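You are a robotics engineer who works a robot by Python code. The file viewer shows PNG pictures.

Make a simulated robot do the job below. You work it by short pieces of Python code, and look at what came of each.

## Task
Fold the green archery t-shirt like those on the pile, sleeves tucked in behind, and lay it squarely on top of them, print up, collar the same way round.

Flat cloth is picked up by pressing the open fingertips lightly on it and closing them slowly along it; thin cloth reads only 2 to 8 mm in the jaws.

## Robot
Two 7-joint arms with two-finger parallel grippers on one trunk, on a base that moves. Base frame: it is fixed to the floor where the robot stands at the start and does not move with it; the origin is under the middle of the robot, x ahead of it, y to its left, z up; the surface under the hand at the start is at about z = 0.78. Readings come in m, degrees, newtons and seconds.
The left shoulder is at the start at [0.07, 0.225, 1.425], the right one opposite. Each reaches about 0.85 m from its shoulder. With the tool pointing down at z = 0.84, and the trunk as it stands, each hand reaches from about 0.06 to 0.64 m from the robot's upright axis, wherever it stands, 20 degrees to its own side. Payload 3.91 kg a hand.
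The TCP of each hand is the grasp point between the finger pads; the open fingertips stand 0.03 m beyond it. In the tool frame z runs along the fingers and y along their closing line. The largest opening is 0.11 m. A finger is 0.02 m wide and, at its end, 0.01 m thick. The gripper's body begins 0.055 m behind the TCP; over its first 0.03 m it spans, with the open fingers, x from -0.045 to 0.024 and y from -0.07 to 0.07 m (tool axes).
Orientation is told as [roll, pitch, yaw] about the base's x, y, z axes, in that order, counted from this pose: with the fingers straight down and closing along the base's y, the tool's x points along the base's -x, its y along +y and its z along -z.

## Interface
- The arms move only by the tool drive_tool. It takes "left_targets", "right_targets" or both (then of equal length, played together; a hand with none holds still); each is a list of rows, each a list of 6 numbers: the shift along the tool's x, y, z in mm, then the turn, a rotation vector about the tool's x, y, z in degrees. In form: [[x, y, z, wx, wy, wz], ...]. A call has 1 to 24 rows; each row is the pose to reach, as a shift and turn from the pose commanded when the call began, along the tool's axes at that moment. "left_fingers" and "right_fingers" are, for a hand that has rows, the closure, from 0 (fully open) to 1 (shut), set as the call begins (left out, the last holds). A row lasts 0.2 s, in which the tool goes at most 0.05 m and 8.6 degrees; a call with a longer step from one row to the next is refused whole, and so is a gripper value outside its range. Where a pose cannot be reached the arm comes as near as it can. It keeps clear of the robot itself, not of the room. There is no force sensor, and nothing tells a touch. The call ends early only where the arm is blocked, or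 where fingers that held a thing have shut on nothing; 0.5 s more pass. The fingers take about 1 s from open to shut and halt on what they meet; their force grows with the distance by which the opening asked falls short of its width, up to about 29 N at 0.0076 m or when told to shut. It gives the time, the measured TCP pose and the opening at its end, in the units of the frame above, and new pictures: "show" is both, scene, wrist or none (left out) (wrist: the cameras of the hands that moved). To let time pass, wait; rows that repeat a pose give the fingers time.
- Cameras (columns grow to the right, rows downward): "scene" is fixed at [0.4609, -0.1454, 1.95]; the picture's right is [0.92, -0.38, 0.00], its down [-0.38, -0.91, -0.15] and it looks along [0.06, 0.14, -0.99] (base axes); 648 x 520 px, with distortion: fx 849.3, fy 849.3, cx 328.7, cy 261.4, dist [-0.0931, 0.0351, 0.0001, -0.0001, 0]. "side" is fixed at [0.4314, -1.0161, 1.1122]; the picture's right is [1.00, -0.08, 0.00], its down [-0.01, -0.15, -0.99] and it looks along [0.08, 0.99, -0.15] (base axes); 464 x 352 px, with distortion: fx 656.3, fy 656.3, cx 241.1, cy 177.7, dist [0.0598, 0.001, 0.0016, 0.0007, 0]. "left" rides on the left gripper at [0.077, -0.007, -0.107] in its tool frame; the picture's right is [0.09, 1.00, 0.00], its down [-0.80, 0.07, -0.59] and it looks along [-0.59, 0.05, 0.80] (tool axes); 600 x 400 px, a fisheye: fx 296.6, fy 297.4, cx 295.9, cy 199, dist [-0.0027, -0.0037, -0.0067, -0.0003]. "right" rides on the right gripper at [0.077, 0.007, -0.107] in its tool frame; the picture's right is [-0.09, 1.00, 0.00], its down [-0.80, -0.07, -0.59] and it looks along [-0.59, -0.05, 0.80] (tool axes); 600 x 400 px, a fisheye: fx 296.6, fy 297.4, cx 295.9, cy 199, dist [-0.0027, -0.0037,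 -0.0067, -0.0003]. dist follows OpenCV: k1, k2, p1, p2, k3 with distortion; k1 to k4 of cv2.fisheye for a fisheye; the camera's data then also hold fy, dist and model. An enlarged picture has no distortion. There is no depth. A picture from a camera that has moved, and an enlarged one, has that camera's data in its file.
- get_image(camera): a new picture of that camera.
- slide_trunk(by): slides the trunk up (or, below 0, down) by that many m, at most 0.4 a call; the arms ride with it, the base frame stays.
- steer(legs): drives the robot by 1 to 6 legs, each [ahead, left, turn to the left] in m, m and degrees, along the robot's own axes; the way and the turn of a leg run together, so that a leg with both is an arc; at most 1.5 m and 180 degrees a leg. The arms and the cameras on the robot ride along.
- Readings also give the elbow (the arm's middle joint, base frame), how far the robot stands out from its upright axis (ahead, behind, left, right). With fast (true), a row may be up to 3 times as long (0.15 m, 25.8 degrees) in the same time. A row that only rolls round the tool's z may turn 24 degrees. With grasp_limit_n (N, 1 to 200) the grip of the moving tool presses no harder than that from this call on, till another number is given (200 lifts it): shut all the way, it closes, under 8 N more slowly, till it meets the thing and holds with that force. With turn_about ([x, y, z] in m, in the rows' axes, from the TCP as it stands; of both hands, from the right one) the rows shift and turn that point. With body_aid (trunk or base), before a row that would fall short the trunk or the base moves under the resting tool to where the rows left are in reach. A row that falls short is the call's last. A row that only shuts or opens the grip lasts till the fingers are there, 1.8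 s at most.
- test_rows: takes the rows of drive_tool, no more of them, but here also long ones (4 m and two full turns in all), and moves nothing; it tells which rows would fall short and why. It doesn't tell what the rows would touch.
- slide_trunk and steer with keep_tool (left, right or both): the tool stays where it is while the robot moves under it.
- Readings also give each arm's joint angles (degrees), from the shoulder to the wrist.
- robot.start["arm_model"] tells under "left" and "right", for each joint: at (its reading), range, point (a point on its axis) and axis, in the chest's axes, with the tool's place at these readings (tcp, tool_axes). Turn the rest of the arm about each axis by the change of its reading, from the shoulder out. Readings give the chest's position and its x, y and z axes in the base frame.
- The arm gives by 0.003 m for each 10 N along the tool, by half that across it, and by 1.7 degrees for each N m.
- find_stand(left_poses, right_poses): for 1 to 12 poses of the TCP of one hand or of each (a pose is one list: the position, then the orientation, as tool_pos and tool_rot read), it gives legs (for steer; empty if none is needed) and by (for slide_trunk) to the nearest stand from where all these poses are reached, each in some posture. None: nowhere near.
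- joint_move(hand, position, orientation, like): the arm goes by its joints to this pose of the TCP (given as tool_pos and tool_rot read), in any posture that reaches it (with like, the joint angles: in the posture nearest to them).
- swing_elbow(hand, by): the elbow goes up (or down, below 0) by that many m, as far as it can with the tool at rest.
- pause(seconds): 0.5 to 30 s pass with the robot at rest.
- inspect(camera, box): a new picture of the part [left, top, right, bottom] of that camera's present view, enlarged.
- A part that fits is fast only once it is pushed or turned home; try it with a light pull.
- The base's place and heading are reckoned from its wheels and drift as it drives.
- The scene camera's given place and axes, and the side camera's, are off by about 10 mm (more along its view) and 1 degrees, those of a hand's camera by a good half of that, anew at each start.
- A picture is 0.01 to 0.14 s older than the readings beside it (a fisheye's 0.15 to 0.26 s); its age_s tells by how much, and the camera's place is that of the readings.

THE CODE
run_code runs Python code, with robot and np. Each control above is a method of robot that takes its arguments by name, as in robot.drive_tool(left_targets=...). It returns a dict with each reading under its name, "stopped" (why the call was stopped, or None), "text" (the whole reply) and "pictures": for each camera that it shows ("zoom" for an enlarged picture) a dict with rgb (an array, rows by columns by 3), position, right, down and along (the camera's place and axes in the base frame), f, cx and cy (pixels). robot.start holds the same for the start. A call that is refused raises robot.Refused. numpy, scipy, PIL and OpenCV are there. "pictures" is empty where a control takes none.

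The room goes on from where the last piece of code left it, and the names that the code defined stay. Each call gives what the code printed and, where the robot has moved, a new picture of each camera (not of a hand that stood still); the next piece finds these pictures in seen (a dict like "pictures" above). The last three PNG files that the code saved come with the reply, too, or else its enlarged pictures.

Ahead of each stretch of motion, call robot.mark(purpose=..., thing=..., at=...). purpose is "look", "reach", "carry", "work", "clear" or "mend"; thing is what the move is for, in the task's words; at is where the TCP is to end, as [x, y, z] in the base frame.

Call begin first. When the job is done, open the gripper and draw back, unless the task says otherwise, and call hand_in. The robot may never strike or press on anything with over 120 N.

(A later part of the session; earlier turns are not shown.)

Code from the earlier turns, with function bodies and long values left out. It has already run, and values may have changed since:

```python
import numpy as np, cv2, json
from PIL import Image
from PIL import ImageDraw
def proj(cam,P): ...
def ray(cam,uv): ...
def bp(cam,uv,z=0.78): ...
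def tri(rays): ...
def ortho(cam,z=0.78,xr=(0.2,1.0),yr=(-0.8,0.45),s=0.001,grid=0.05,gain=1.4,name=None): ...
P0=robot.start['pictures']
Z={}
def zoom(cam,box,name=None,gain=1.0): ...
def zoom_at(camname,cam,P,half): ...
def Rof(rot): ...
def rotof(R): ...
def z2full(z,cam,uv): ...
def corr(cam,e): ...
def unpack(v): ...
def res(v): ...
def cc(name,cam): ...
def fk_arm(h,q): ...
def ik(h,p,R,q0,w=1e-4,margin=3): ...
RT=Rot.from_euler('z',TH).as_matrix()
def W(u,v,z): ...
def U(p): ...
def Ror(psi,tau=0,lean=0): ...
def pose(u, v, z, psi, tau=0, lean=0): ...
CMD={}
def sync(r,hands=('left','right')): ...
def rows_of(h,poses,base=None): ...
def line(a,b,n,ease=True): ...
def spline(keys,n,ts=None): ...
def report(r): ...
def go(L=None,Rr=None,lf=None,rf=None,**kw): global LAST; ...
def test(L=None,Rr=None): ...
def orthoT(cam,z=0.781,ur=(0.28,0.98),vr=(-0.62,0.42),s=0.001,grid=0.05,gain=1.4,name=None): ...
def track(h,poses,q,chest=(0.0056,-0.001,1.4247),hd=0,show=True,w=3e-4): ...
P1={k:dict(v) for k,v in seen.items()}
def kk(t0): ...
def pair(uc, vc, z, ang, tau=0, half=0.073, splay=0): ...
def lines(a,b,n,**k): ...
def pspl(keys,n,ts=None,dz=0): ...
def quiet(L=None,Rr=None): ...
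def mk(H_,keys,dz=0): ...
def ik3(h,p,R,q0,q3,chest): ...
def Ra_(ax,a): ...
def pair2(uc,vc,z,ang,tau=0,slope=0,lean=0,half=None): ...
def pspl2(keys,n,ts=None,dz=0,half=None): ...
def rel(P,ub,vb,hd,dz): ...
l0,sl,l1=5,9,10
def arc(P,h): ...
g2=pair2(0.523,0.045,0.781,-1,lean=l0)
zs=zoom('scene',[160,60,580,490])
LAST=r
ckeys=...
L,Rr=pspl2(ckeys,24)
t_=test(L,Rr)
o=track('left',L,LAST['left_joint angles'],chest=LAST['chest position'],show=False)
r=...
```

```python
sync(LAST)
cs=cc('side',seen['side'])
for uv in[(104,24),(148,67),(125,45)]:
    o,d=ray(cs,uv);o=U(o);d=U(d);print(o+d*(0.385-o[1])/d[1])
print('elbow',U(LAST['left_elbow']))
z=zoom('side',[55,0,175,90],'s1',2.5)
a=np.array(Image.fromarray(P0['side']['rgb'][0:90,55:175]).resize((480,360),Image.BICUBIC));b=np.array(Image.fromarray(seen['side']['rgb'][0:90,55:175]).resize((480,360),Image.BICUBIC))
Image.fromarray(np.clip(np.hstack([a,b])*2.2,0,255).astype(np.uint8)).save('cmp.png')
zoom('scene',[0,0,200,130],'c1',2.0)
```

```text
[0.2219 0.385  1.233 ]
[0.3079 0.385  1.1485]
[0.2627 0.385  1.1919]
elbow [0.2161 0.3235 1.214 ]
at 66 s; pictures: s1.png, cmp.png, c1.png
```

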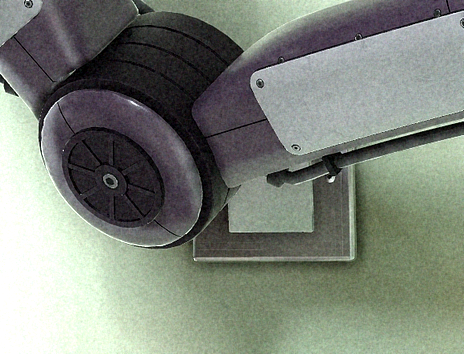

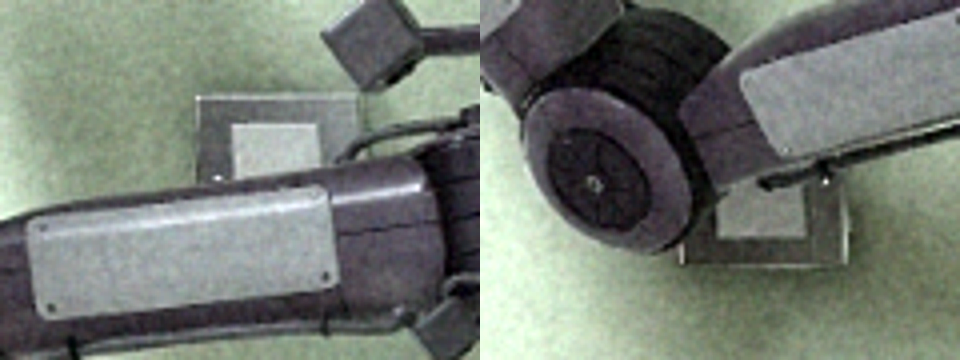

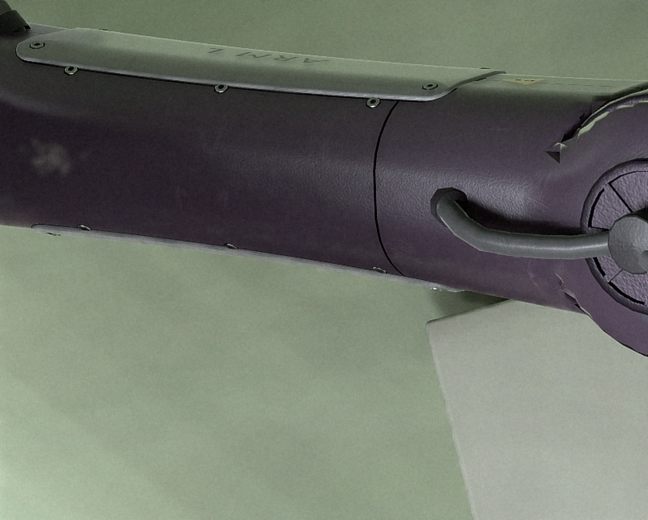

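```python
for uv,v in[((374,265),0.0),((347,264),-0.03)]:
    o,d=ray(cs,uv);o=U(o);d=U(d);print(o+d*(v-o[1])/d[1])
for key in [(0.66,0.0,1.11,-78,34,0,6),(0.68,0.0,1.11,-82.6,36,0,5),(0.68,-0.02,1.11,-82.6,40,0,5)]:
    g=pair2(*key);L=line(CMD['left'],g[0],6);Rr=line(CMD['right'],g[1],6);print(key,quiet(L,Rr))
    o=track('left',L,LAST['left_joint angles'],chest=LAST['chest position'],show=False);print([U(e)[1].round(3) for _,_,e in o],o[-1][0].round(0))
```

```text
[0.7087 0.     0.8513]
[ 0.6662 -0.03    0.8607]
(0.66, 0.0, 1.11, -78, 34, 0, 6) every row is in reach
[np.float64(0.32), np.float64(0.316), np.float64(0.311), np.float64(0.305), np.float64(0.299), np.float64(0.295)] [ 53.   9. -51.  73. -59. -64.  20.]
(0.68, 0.0, 1.11, -82.6, 36, 0, 5) every row is in reach
[np.float64(0.32), np.float64(0.315), np.float64(0.309), np.float64(0.302), np.float64(0.296), np.float64(0.291)] [ 52.   8. -49.  70. -49. -62.   5.]
(0.68, -0.02, 1.11, -82.6, 40, 0, 5) every row is in reach
[np.float64(0.32), np.float64(0.316), np.float64(0.31), np.float64(0.304), np.float64(0.298), np.float64(0.293)] [ 53.   9. -56.  72. -42. -62.   5.]
at 66 s; pictures: scene, side
```

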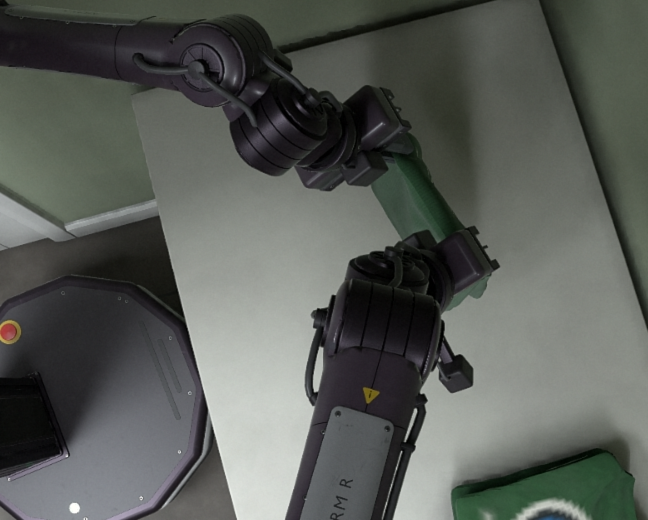

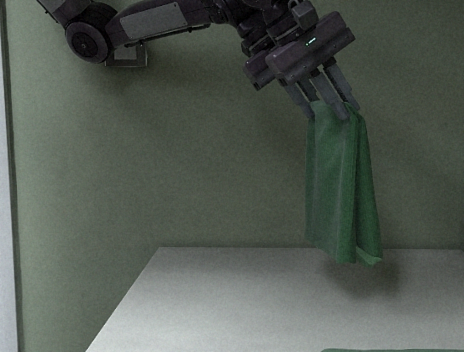

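```python
robot.mark(purpose='carry',thing='folded green archery t-shirt, to the pile',at=[float(x) for x in W(0.64,-0.33,1.09)])
r=robot.steer(legs=[[-0.005,-0.372,-7.4]]);LAST=r;sync(r);report(r);print(r['robot x, y, heading'],U([*r['robot x, y, heading'][:2],0]))
zoom('side',[85,5,165,85],'s_sw',2.5)
```

```text
t 69.2 stopped None out [0.68, 0.26, 0.37, 0.42] chest [-0.0257, -0.3896, 1.4391]
left tip [ 0.66   -0.3452  1.0659] err mm [0. 0. 0.] deg 0.0 open 0.0073 q [36.5, 15.6, -39.3, 83.6, -43.7, -65.3, -0.6] elb [0.261, -0.131, 1.213]
right tip [ 0.6795 -0.4875  1.0719] err mm [0. 0. 0.] deg 0.0 open 0.0073 q [85.0, 26.8, -104.4, 80.9, -48.6, -27.0, 40.1] elb [0.263, -0.773, 1.41]
[-0.0369, -0.3812, -7.4] [ 0.0125 -0.3828  0.    ]
at 69 s; pictures: scene, right, left, side, s_sw.png
```

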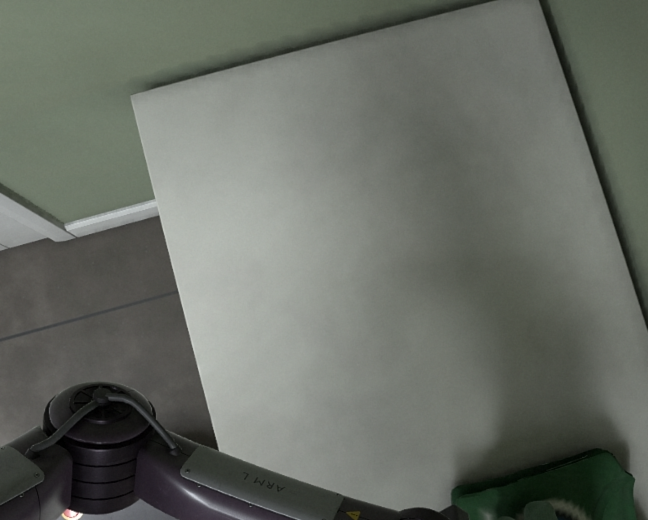

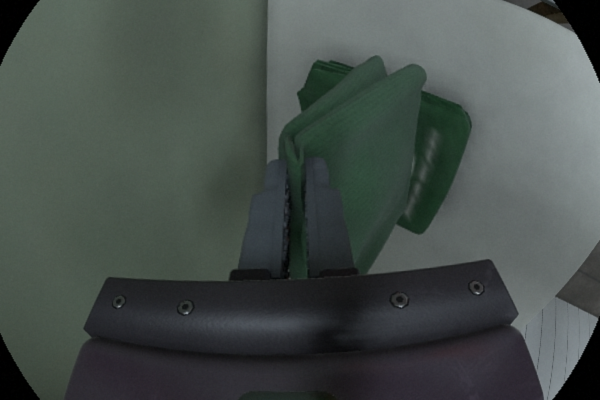

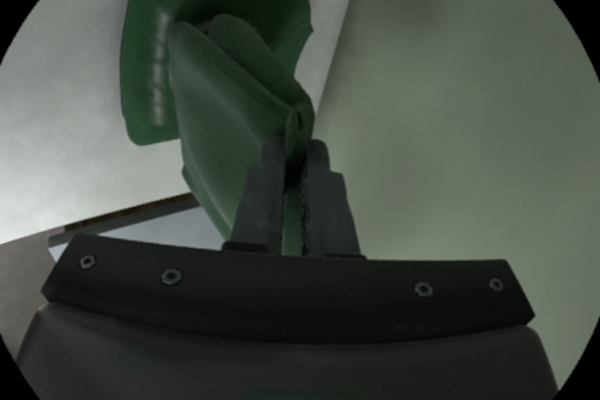

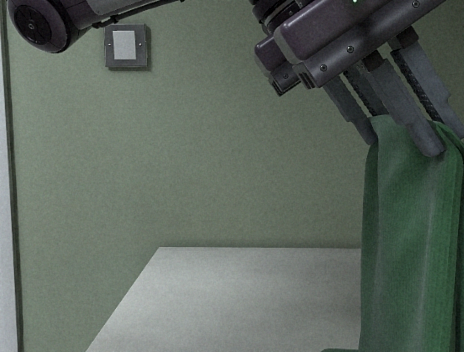

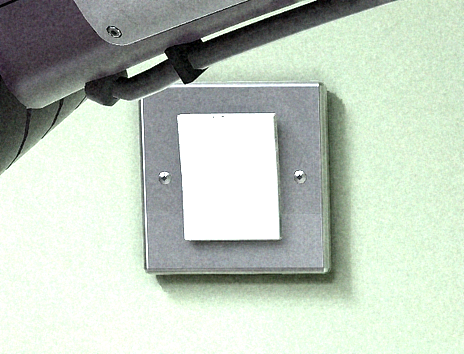

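```python
P2={k:dict(v) for k,v in seen.items()}
zr=zoom('right',[280,30,490,250]);zl=zoom('left',[100,0,330,200])
a=orthoT(cc('right',zr),z=0.83,ur=(0.55,0.9),vr=(-0.55,-0.22),s=0.0005,gain=2.2,grid=0.025)
b=orthoT(cc('left',zl),z=0.83,ur=(0.55,0.9),vr=(-0.55,-0.22),s=0.0005,gain=2.2,grid=0.025)
c=orthoT(cc('right',Z['r_pile2']),z=0.83,ur=(0.55,0.9),vr=(-0.55,-0.22),s=0.0005,gain=1.8,grid=0.025)
Image.fromarray(np.hstack([np.array(x)[:700,:660] for x in(a,b,c)])).save('o1.png')
a=np.array(Image.fromarray(P1['side']['rgb'][15:80,95:160]).resize((390,390),Image.BICUBIC));b=np.array(Image.fromarray(seen['side']['rgb'][15:80,95:160]).resize((390,390),Image.BICUBIC))
Image.fromarray(np.clip(np.hstack([a,b])*1.6,0,255).astype(np.uint8)).save('cmp.png')
# drift of the base, from the right fingertips in the fixed side camera
zs=zoom('side',[340,70,464,180]);I=Image.fromarray(np.clip(zs['rgb']*2.0,0,255).astype(np.uint8));D=ImageDraw.Draw(I)
for h in CMD:
    p,R=CMD[h]
    for q in[(0.01,0.0037,0.03),(0.01,-0.0037,0.03),(0.01,0.0137,0.03),(0.01,-0.0137,0.03),(-0.01,0.0137,0.03),(-0.01,-0.0137,0.03)]:
        u=proj(cc('side',zs),p+R@q);D.ellipse([u[0]-2,u[1]-2,u[0]+2,u[1]+2],outline=(255,0,0))
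I.save('s1.png')
```

```text
at 73 s; pictures: o1.png, cmp.png, s1.png
```

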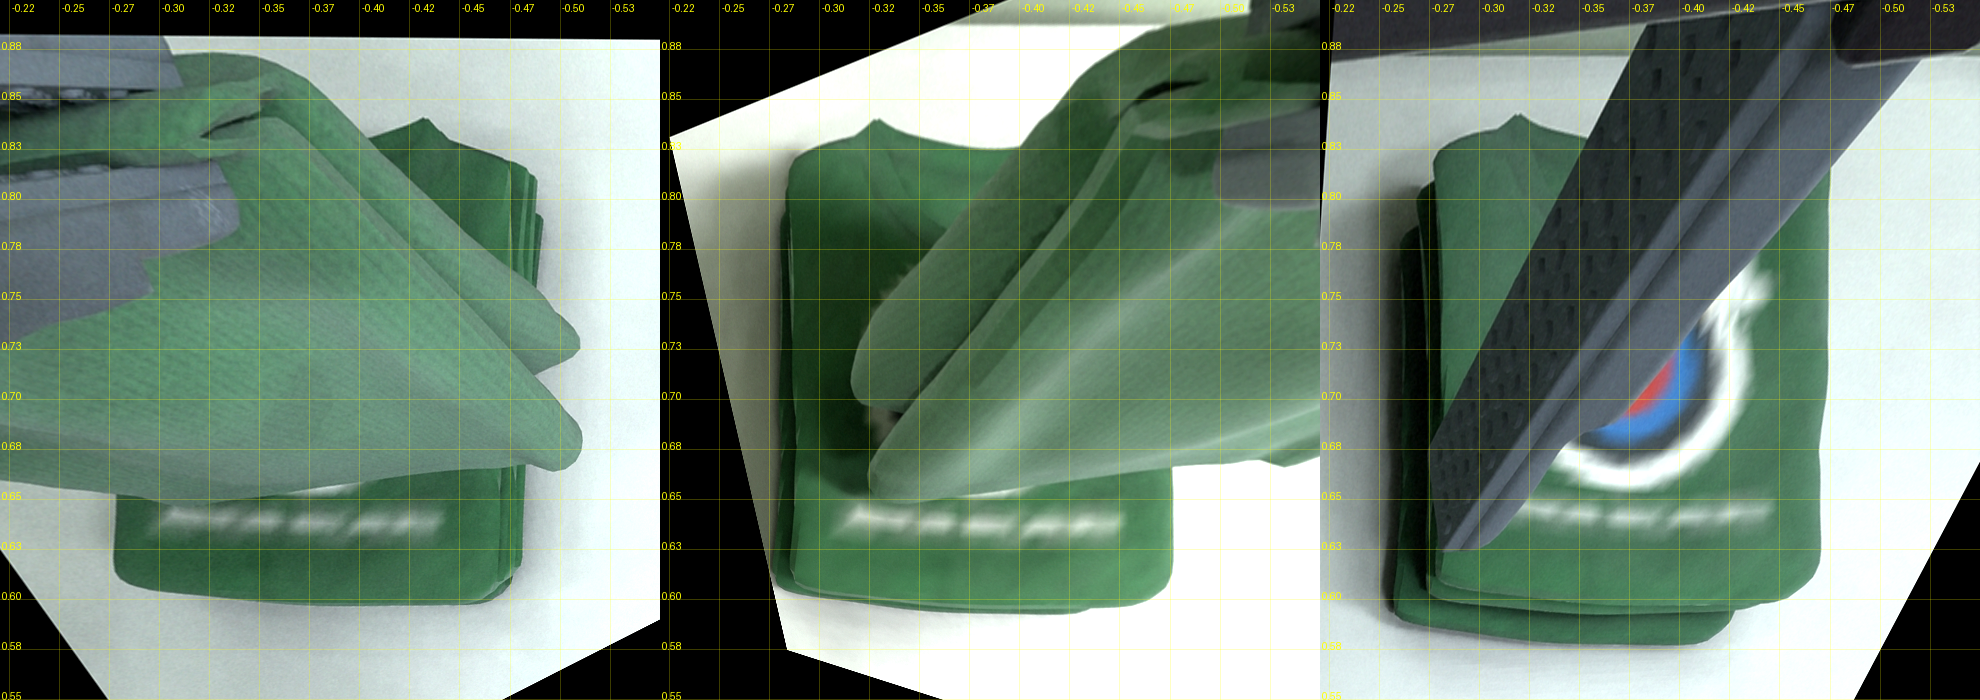

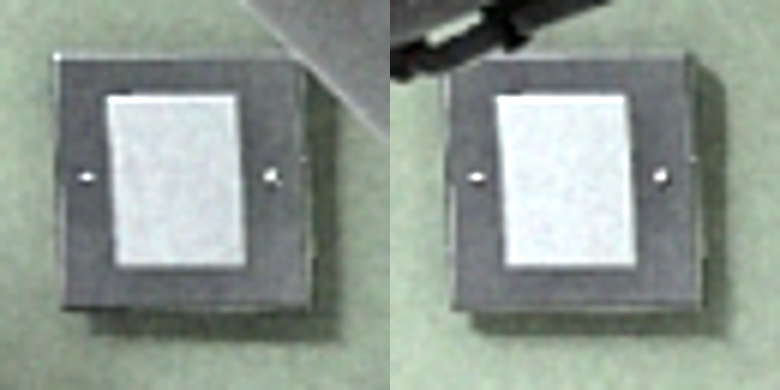

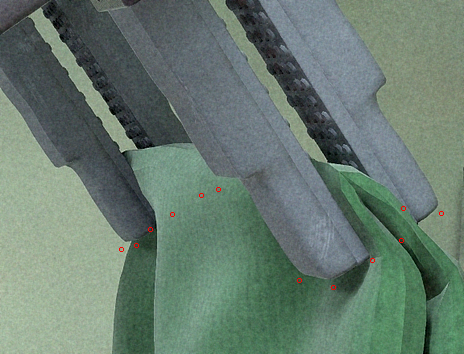

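```python
VP=-0.382
g=pair2(0.836,VP,1.068,-90,46,0,l0)
L=arc(line(CMD['left'],g[0],12),0.018);Rr=arc(line(CMD['right'],g[1],12),0.015)
lay=[(0.836,VP,1.068,-90,46,0,l0),(0.828,VP,1.045,-90,46,0,l0),(0.80,VP,1.022,-90,47,0,l0),(0.76,VP,0.988,-90,50,0,l0),(0.716,VP,0.943,-90,54,0,l0),(0.672,VP,0.897,-90,58,0,l0),(0.643,VP,0.871,-90,61,0,l0),(0.62,VP,0.855,-90,62,0,l0)]
L2,R2=pspl2(lay,10);t_=test(L+L2,Rr+R2)
print([round(float(np.linalg.norm((a[0]+0.03*a[1][:,2])-(b[0]+0.03*b[1][:,2]))),4) for a,b in zip(L,Rr)])
bx,by,bh=LAST['robot x, y, heading'];els={}
for h,P in(('left',L+L2),('right',Rr+R2)):
    o=track(h,P,LAST[h+'_joint angles'],chest=LAST['chest position'],hd=bh,show=False);els[h]=np.array([U(e) for _,_,e in o]);print(h,els[h].min(0),els[h].max(0),min(q[3] for q,_,_ in o))
if 'every row' in t_['text'] and els['left'][:,1].max()<0.2:
    robot.mark(purpose='carry',thing='folded green archery t-shirt, over the pile',at=[float(x) for x in L[-1][0]])
    r=go(L,Rr);r=robot.get_image(camera='right')
    zr=zoom('right',[250,0,510,260],'r1',2.2);zl=zoom('left',[90,0,350,260],'l1',2.2)
```

```text
every row is in reach
[0.1437, 0.1437, 0.1436, 0.1436, 0.1437, 0.1438, 0.1439, 0.144, 0.1442, 0.1444, 0.1445, 0.1446]
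left [ 0.2325 -0.1627  1.1819] [ 0.3527 -0.0848  1.2951] 32.88974922503605
right [ 0.3083 -0.7271  1.2362] [ 0.3855 -0.5633  1.4105] 19.127153705418074
t 79.2 stopped None out [0.83, 0.26, 0.33, 0.28] chest [-0.0241, -0.3876, 1.4391]
left tip [ 0.8346 -0.3086  1.0682] err mm [-1.3  1.3  0.1] deg 0.2 open 0.0073 q [59.1, 7.1, -53.2, 38.7, -21.3, -34.7, -24.0] elb [0.331, -0.188, 1.296]
right tip [ 0.8393 -0.4518  1.067 ] err mm [ 3.6  2.  -1. ] deg 0.1 open 0.0073 q [76.2, -4.2, -103.7, 21.9, -31.1, -15.5, 24.7] elb [0.297, -0.617, 1.363]
at 80 s; pictures: scene, right, left, side, r1.png, l1.png
```

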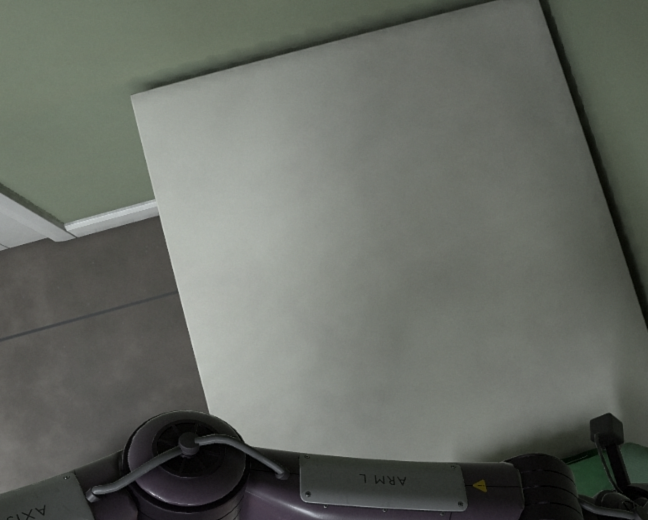

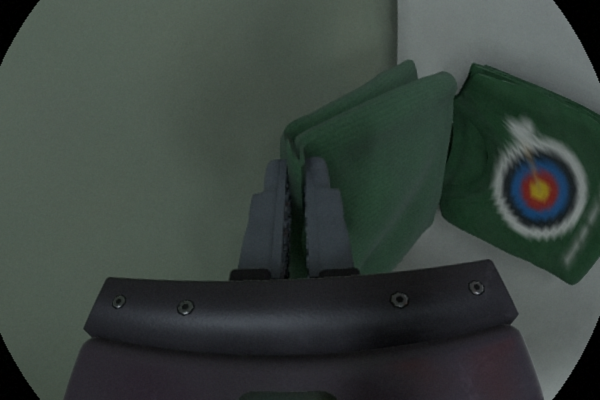

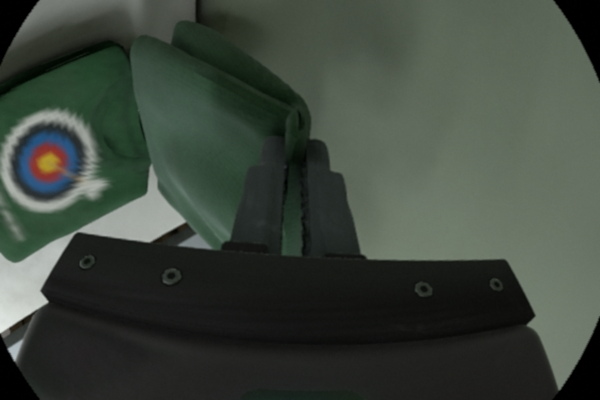

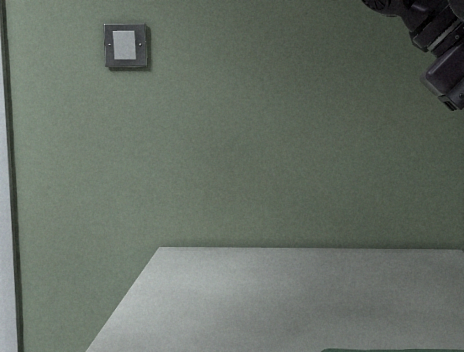

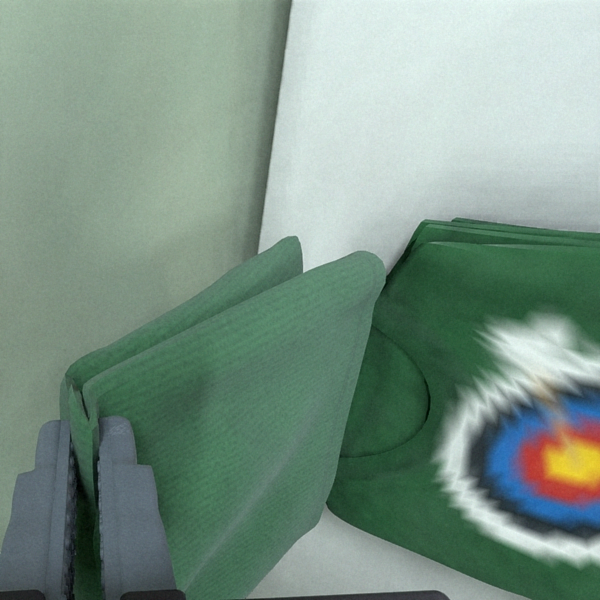

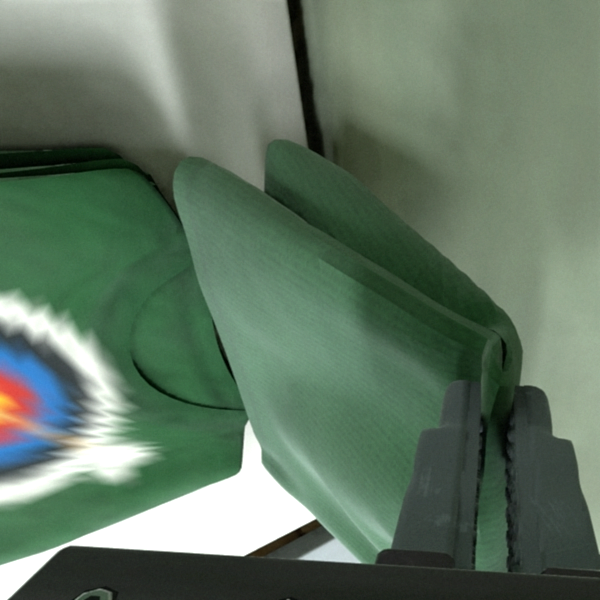

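```python
cr=cc('right',Z['r1']);cl=cc('left',Z['l1'])
for nm,a,b in[('hem right',(383,268),(262,455)),('hem left',(319,522),(176,172)),('pile bull',(580,463),(-5,405))]:
    p,e=tri([ray(cr,a),ray(cl,b)]);print(nm,U(p),np.round(e,4))
cr=cc('right',seen['right']);cl=cc('left',seen['left'])
p,e=tri([ray(cr,(540,189)),ray(cl,(47,163))]);print('bull',U(p),e)
for c_,uv,v in[(cc('right',Z['r1']),(298,240),-0.475),(cc('left',Z['l1']),(272,145),-0.288)]:
    o,d=ray(c_,uv);o=U(o);d=U(d);print('shoulder',o+d*(0.845-o[2])/d[2],o+d*(0.855-o[2])/d[2])
```

```text
hem right [ 0.83   -0.4636  0.844 ] [0.001 0.001]
hem left [ 0.8254 -0.2824  0.8521] [0.0047 0.0047]
pile bull [ 0.7164 -0.3788  0.8382] [0.0035 0.0035]
bull [ 0.7121 -0.3772  0.8331] [np.float64(0.0012830895306314646), np.float64(0.0012830895306316697)]
shoulder [ 0.8796 -0.4752  0.845 ] [ 0.8752 -0.4771  0.855 ]
shoulder [ 0.8835 -0.2736  0.845 ] [ 0.8789 -0.2721  0.855 ]
at 80 s; pictures: none, as the robot has not moved
```

```python
VP=-0.381
lay=[(0.836,VP,1.068,-90,46,0,l0),(0.826,VP,1.049,-90,46,0,l0),(0.80,VP,1.028,-90,47,0,l0),(0.76,VP,0.993,-90,50,0,l0),(0.716,VP,0.947,-90,54,0,l0),(0.672,VP,0.899,-90,58,0,l0),(0.643,VP,0.872,-90,61,0,l0),(0.62,VP,0.856,-90,62,0,l0)]
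LL,LR=pspl2(lay,20);t_=test(LL,LR)
if 'every row' in t_['text']:
    robot.mark(purpose='carry',thing='folded green archery t-shirt, lay it on the pile',at=[float(x) for x in LL[-1][0]])
    r=go(LL[:11],LR[:11])
    zr=zoom('right',[230,0,510,270],'r1',2.2);zl=zoom('left',[90,0,370,260],'l1',2.2)
```

```text
every row is in reach
t 83.4 stopped None out [0.71, 0.26, 0.39, 0.35] chest [-0.0256, -0.3878, 1.4394]
left tip [ 0.7164 -0.3078  0.9487] err mm [-0.5  1.   0.6] deg 0.1 open 0.0073 q [38.2, 19.6, -69.0, 62.4, 7.9, -33.8, -24.7] elb [0.261, -0.116, 1.217]
right tip [ 0.7169 -0.4517  0.9479] err mm [ 0.   1.5 -0.2] deg 0.2 open 0.007 q [68.0, 11.4, -119.7, 58.2, -8.3, -40.9, 34.7] elb [0.271, -0.698, 1.319]
at 84 s; pictures: scene, right, left, side, r1.png, l1.png
```

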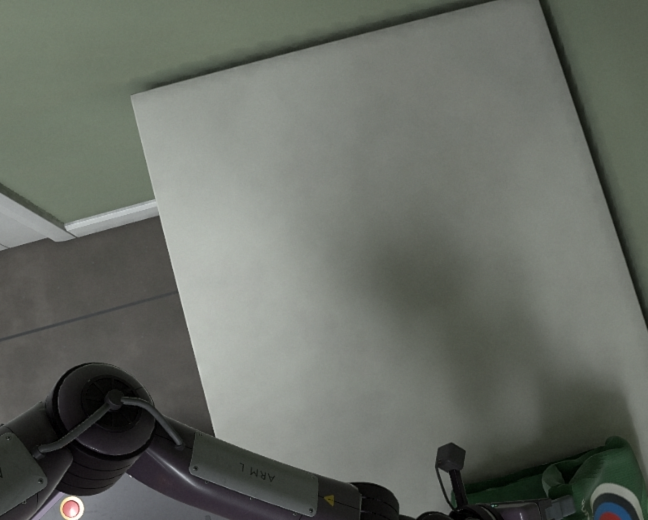

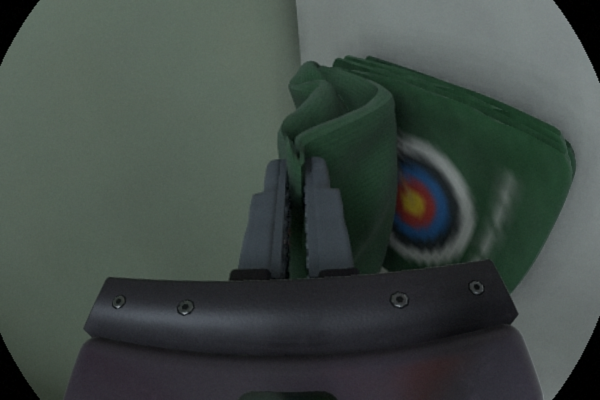

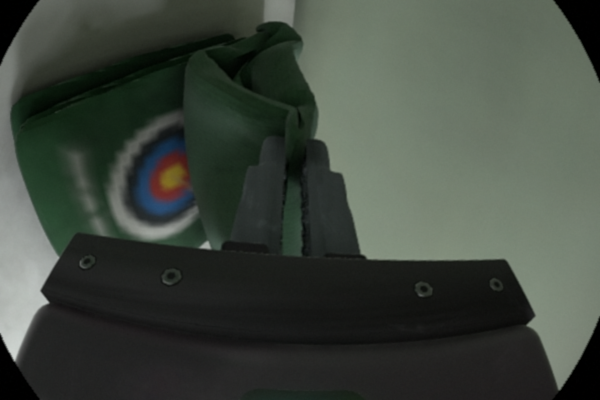

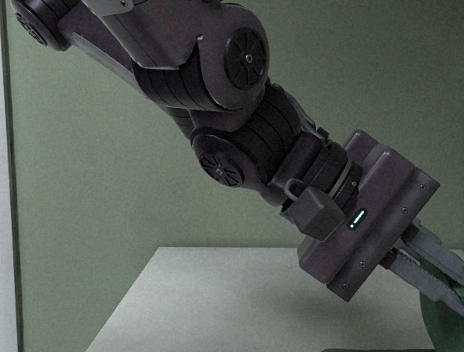

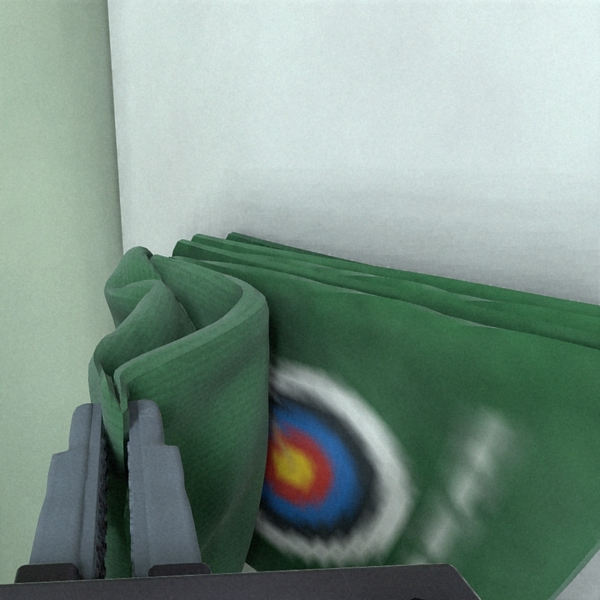

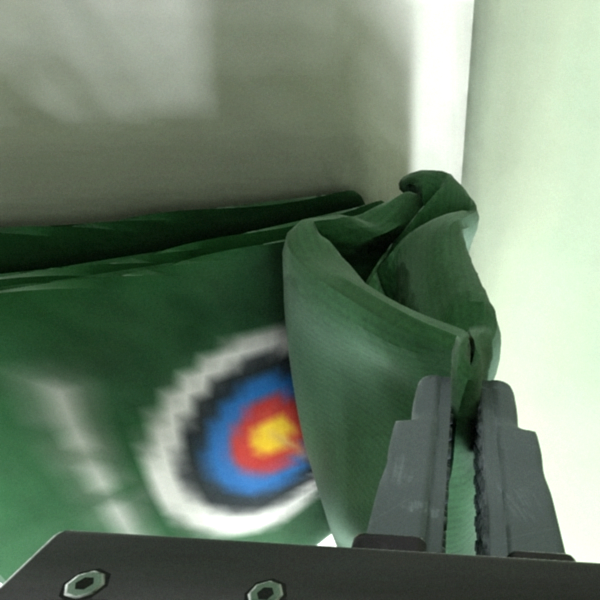

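```python
r=go(LL[11:],LR[11:])
zr=zoom('right',[170,20,470,290],'r1',2.2);zl=zoom('left',[130,0,430,270],'l1',2.2)
zs=zoom('scene',[430,400,648,520]);orthoT(cc('scene',zs),z=0.85,ur=(0.55,0.9),vr=(-0.45,-0.2),s=0.0005,gain=2.0,grid=0.025,name='o1.png')
```

```text
t 87.1 stopped None out [0.61, 0.26, 0.36, 0.33] chest [-0.027, -0.3876, 1.4394]
left tip [ 0.6188 -0.3088  0.8567] err mm [-1.2  0.1  0.7] deg 0.2 open 0.0073 q [26.2, 15.9, -81.1, 53.8, 35.2, -22.3, -27.9] elb [0.207, -0.129, 1.177]
right tip [ 0.6208 -0.452   0.8557] err mm [ 0.9  1.2 -0.4] deg 0.2 open 0.007 q [51.1, 7.8, -130.0, 51.9, 22.1, -50.8, 23.4] elb [0.226, -0.675, 1.242]
at 87 s; pictures: scene, right, left, side, r1.png, l1.png, o1.png
```

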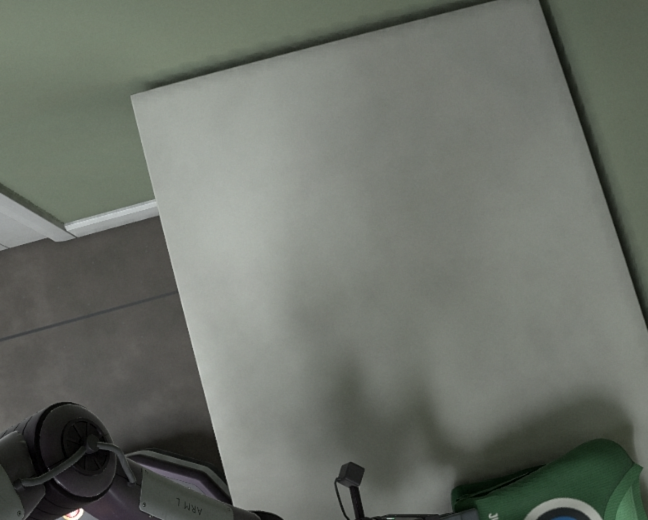

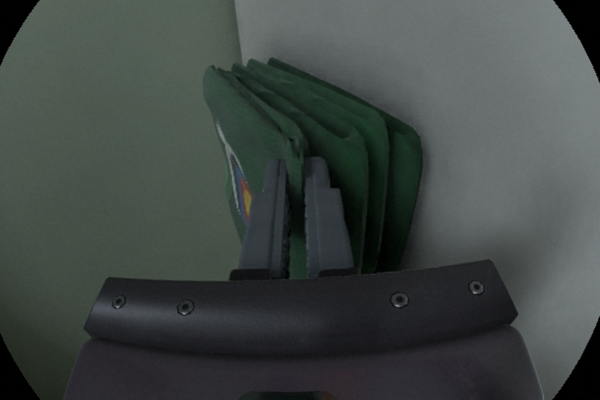

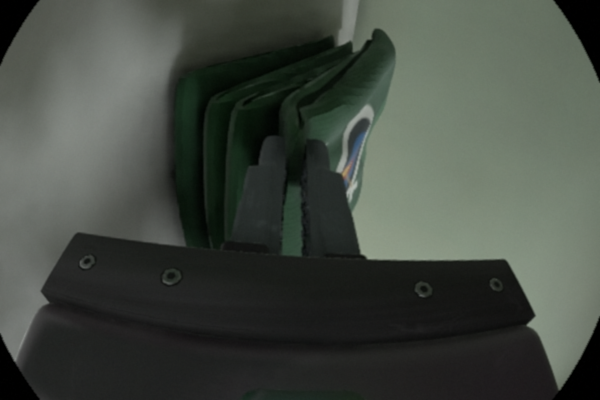

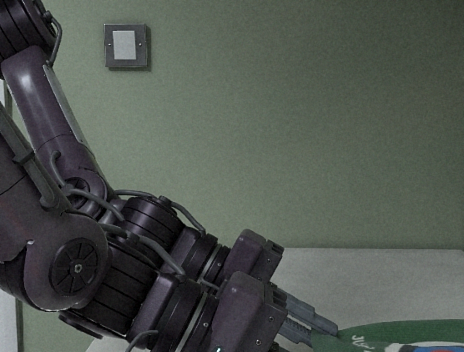

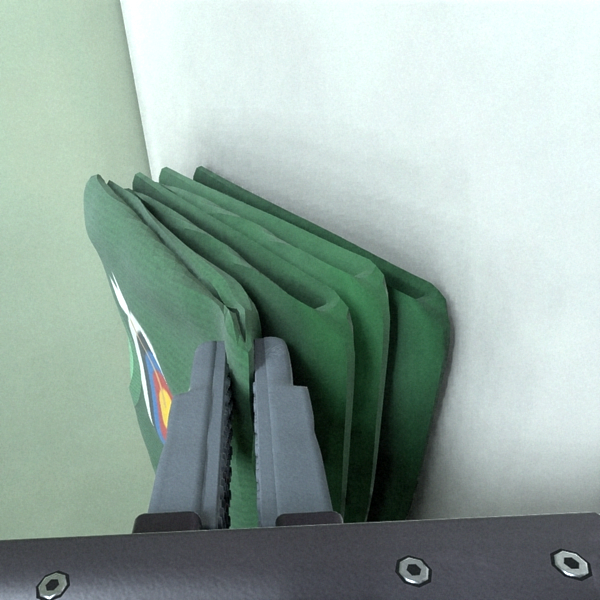

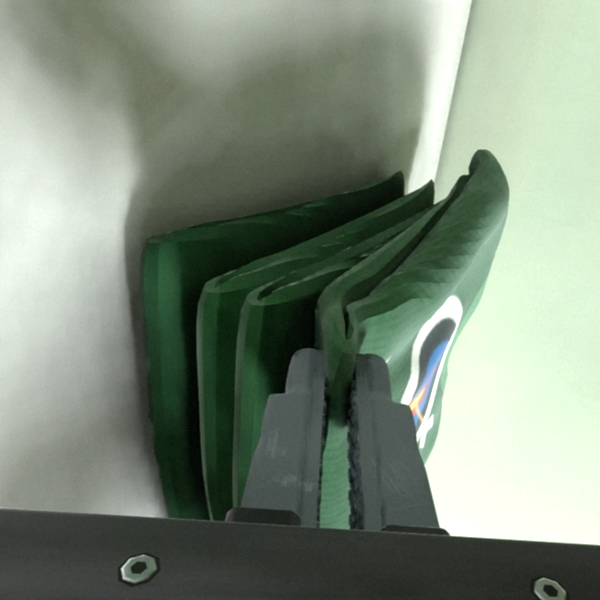

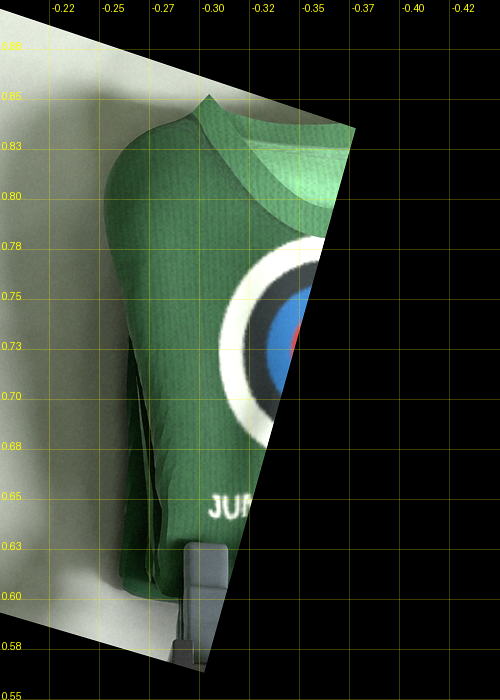

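```python
zl=zoom('left',[310,10,410,110],'l1',2.8);zr=zoom('right',[185,45,285,145],'r1',2.8);zs=zoom('side',[320,290,464,352],'s1',2.0)
cs=cc('side',zs);csc=cc('scene',seen['scene']);cl=cc('left',seen['left']);cr=cc('right',seen['right'])
def shift(c,d):
    c=dict(c);c['position']=c['position']+RT@np.array(d);return c
DR=[0.003,0.008,0]
print('left shoulder',U(tri([ray(csc,(605,439)),ray(shift(cl,DR),(381,29))])[0]))
for z in(0.845,0.855,0.865):print('right shoulder',z,U(bp(shift(cr,DR),(208,66),z)),'right hem',U(bp(shift(cr,DR),(220,68),z-0.015)))
for uv in[(400,320),(440,319),(462,320)]:
    o,d=ray(cc('side',seen['side']),uv);o=U(o);d=U(d);print('top',o+d*(-0.29-o[1])/d[1])
```

```text
left shoulder [ 0.8177 -0.2562  0.8423]
right shoulder 0.845 [ 0.8686 -0.4709  0.845 ] right hem [ 0.8723 -0.4642  0.83  ]
right shoulder 0.855 [ 0.8133 -0.479   0.855 ] right hem [ 0.8269 -0.4717  0.84  ]
right shoulder 0.865 [ 0.7581 -0.4871  0.865 ] right hem [ 0.7815 -0.4791  0.85  ]
top [ 0.6914 -0.29    0.8753]
top [ 0.7312 -0.29    0.8773]
top [ 0.7529 -0.29    0.8768]
at 87 s; pictures: l1.png, r1.png, s1.png
```

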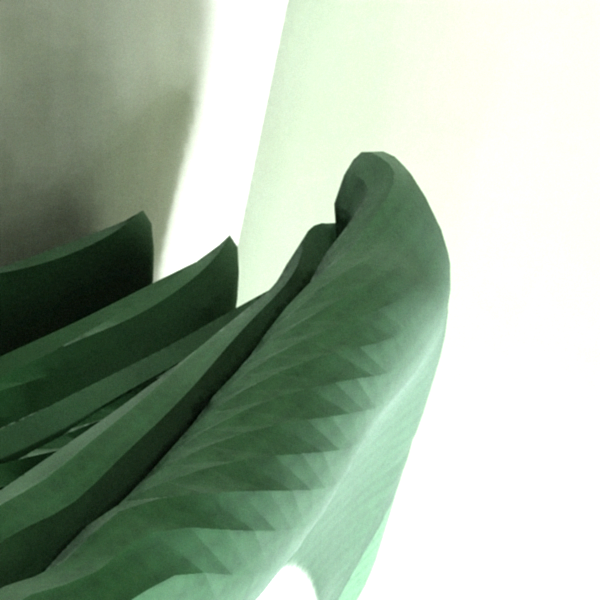

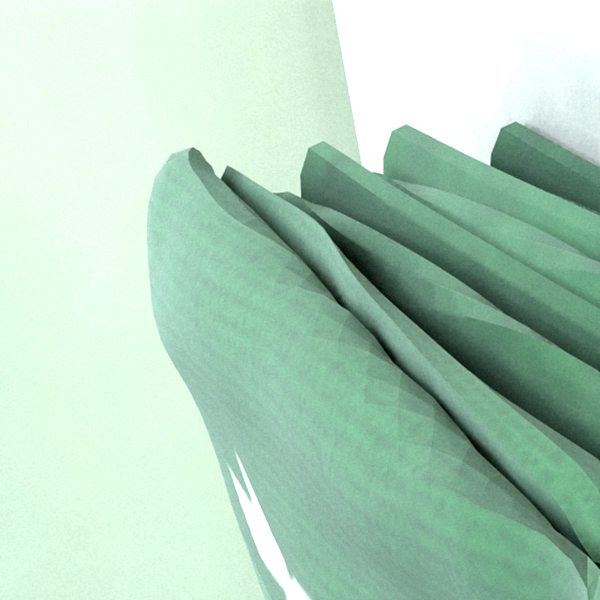

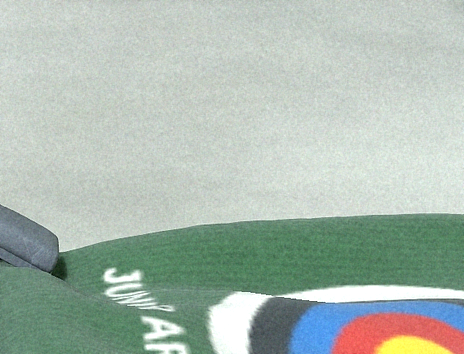

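```python
def back(h,d):p,R=CMD[h];return (p-d*R[:,2],R)
oL=[back('left',d) for d in(0.008,0.022,0.04,0.06)];oR=[back('right',d) for d in(0.008,0.022,0.04,0.06)]
e=pair2(0.575,VP,1.0,-90,35,0,0,half=0.10)
L=oL+line(oL[-1],e[0],7);Rr=oR+line(oR[-1],e[1],7);t_=test(L,Rr)
for h,P in(('left',L),('right',Rr)):
    o=track(h,P,LAST[h+'_joint angles'],chest=LAST['chest position'],hd=bh,show=False);x=np.array([U(e_) for _,_,e_ in o]);print(h,x.min(0),x.max(0))
if 'every row' in t_['text']:
    robot.mark(purpose='clear',thing='folded green archery t-shirt on the pile',at=[float(x) for x in L[-1][0]])
    r=go([CMD['left']],[CMD['right']],lf=0.8,rf=0.8)
    if min(r['left_opening'],r['right_opening'])>0.016:r=go(L,Rr)
    zr=zoom('right',[130,0,430,280],'r1',2.0);zl=zoom('left',[170,0,470,260],'l1',2.0)
    zs=zoom('scene',[430,400,648,520]);orthoT(cc('scene',zs),z=0.855,ur=(0.55,0.9),vr=(-0.45,-0.2),s=0.0005,gain=2.0,grid=0.025,name='o1.png')
```

```text
every row is in reach
left [ 0.1974 -0.0981  1.1775] [ 0.22   -0.0053  1.2141]
right [ 0.2952 -0.7696  1.2445] [ 0.3154 -0.6443  1.2953]
t 89.1 stopped None out [0.61, 0.26, 0.36, 0.33] chest [-0.0273, -0.3878, 1.4394]
left tip [ 0.6193 -0.3083  0.857 ] err mm [-0.7  0.5  0.9] deg 0.3 open 0.0218 q [26.3, 15.9, -81.0, 53.7, 35.3, -22.1, -27.8] elb [0.207, -0.129, 1.177]
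right tip [ 0.6212 -0.4523  0.8573] err mm [1.3 0.9 1.2] deg 0.2 open 0.0218 q [51.3, 7.9, -130.0, 52.2, 22.2, -51.0, 23.3] elb [0.227, -0.676, 1.243]
t 91.8 stopped None out [0.58, 0.26, 0.44, 0.46] chest [-0.027, -0.388, 1.4384]
left tip [ 0.5735 -0.2798  1.    ] err mm [-1.4  1.5 -0.1] deg 0.3 open 0.0222 q [18.1, 29.1, -42.5, 100.6, -21.0, -66.7, -20.9] elb [0.182, -0.054, 1.188]
right tip [ 0.5752 -0.48    1.    ] err mm [0.3 0.8 0. ] deg 0.2 open 0.022 q [45.9, 34.6, -71.7, 96.5, -42.6, -58.7, 22.1] elb [0.173, -0.798, 1.264]
at 92 s; pictures: scene, right, left, side, r1.png, l1.png, o1.png
```

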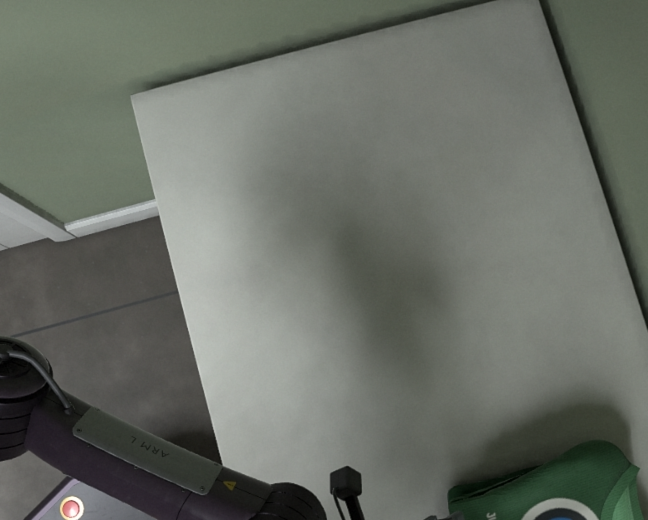

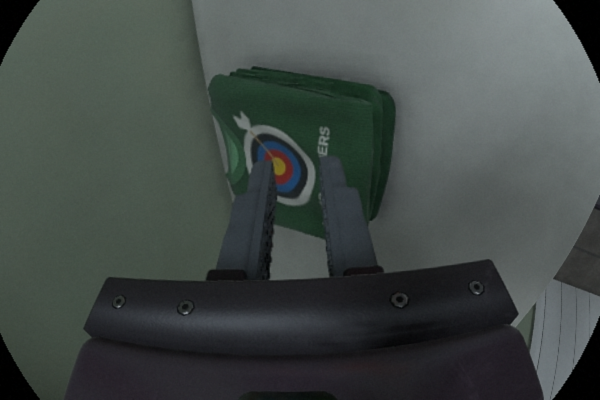

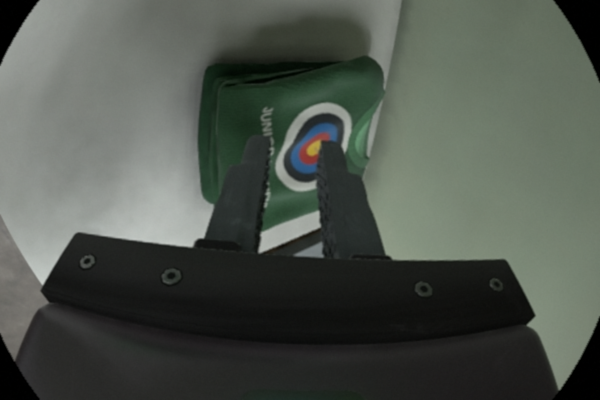

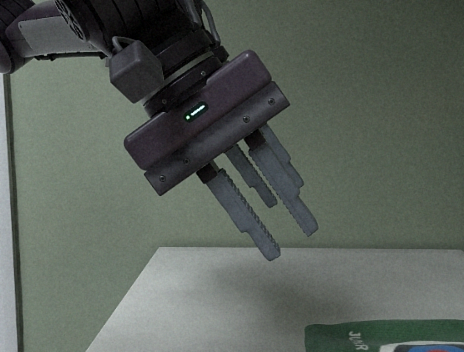

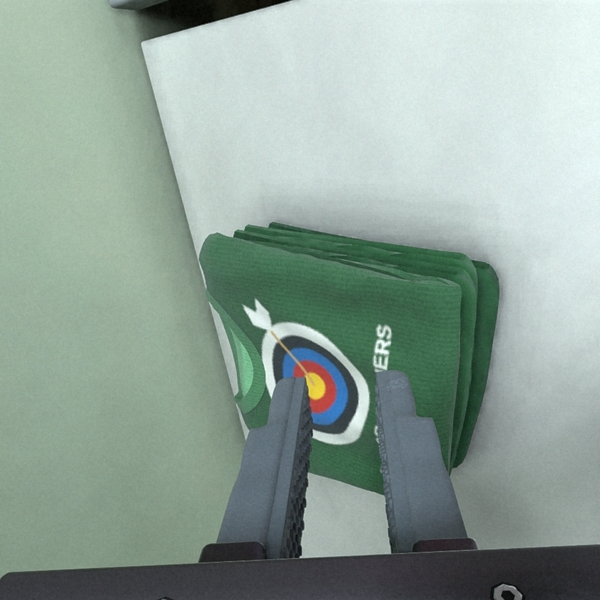

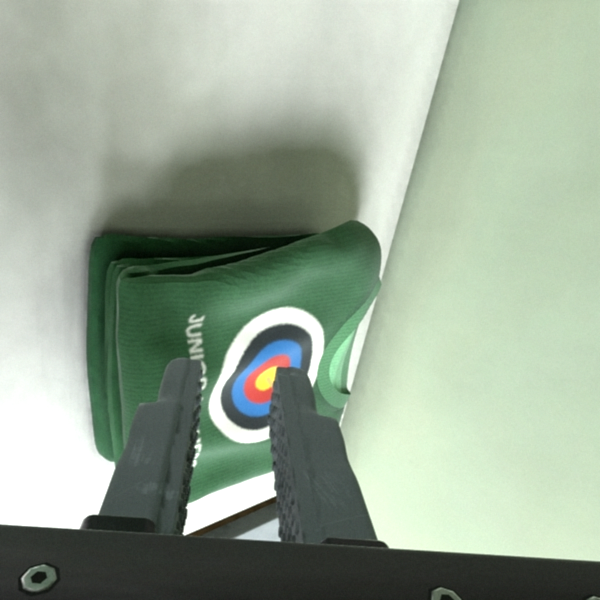

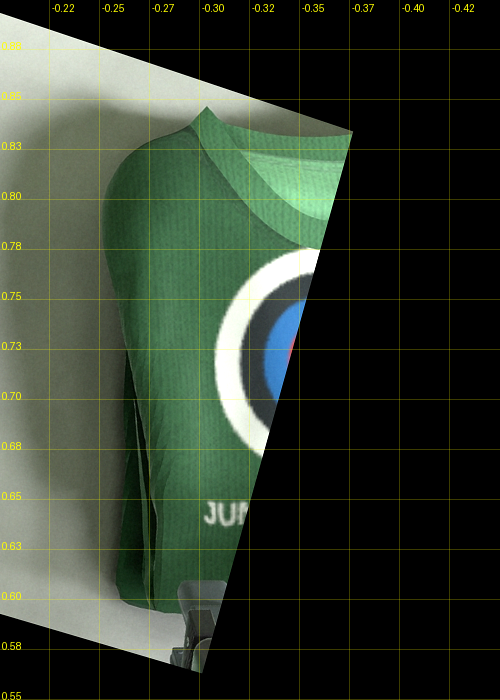

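```python
cr=cc('right',Z['r1']);cl=cc('left',Z['l1'])
for nm,a,b in[('bull',(314,385),(268,377)),('J',(378,440),(196,322)),('collarL',(243,425),(381,279)),('collarR',(207,289),(350,394))]:
    p,e=tri([ray(cr,a),ray(cl,b)]);print(nm,U(p),np.round(e,4))
a=orthoT(cr,z=0.855,ur=(0.55,0.9),vr=(-0.55,-0.22),s=0.0005,gain=2.0,grid=0.025)
b=orthoT(cl,z=0.855,ur=(0.55,0.9),vr=(-0.55,-0.22),s=0.0005,gain=2.0,grid=0.025)
Image.fromarray(np.hstack([np.array(x)[:700,:660] for x in(a,b)])).save('o1.png')
zs=robot.inspect(camera='scene',box=[430,400,648,520])['pictures']['zoom']
Image.fromarray(np.clip(np.hstack([Z['c_pile']['rgb'],zs['rgb']])*2.2,0,255).astype(np.uint8)).save('cmp.png')
zoom('side',[290,290,464,352],'s1',2.0)
for uv in[(310,325),(360,322),(400,320),(440,319),(462,320)]:
    o,d=ray(cc('side',seen['side']),uv);o=U(o);d=U(d);print('top',o+d*(-0.29-o[1])/d[1])
```

```text
bull [ 0.7154 -0.3728  0.8567] [0.0009 0.0009]
J [ 0.6584 -0.3245  0.8416] [0.0045 0.0045]
collarL [ 0.8165 -0.301   0.8644] [0.0005 0.0005]
collarR [ 0.8534 -0.4321  0.8375] [0.0002 0.0002]
top [ 0.6001 -0.29    0.8681]
top [ 0.6511 -0.29    0.8723]
top [ 0.6914 -0.29    0.8753]
top [ 0.7312 -0.29    0.8773]
top [ 0.7529 -0.29    0.8768]
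at 92 s; pictures: o1.png, cmp.png, s1.png
```

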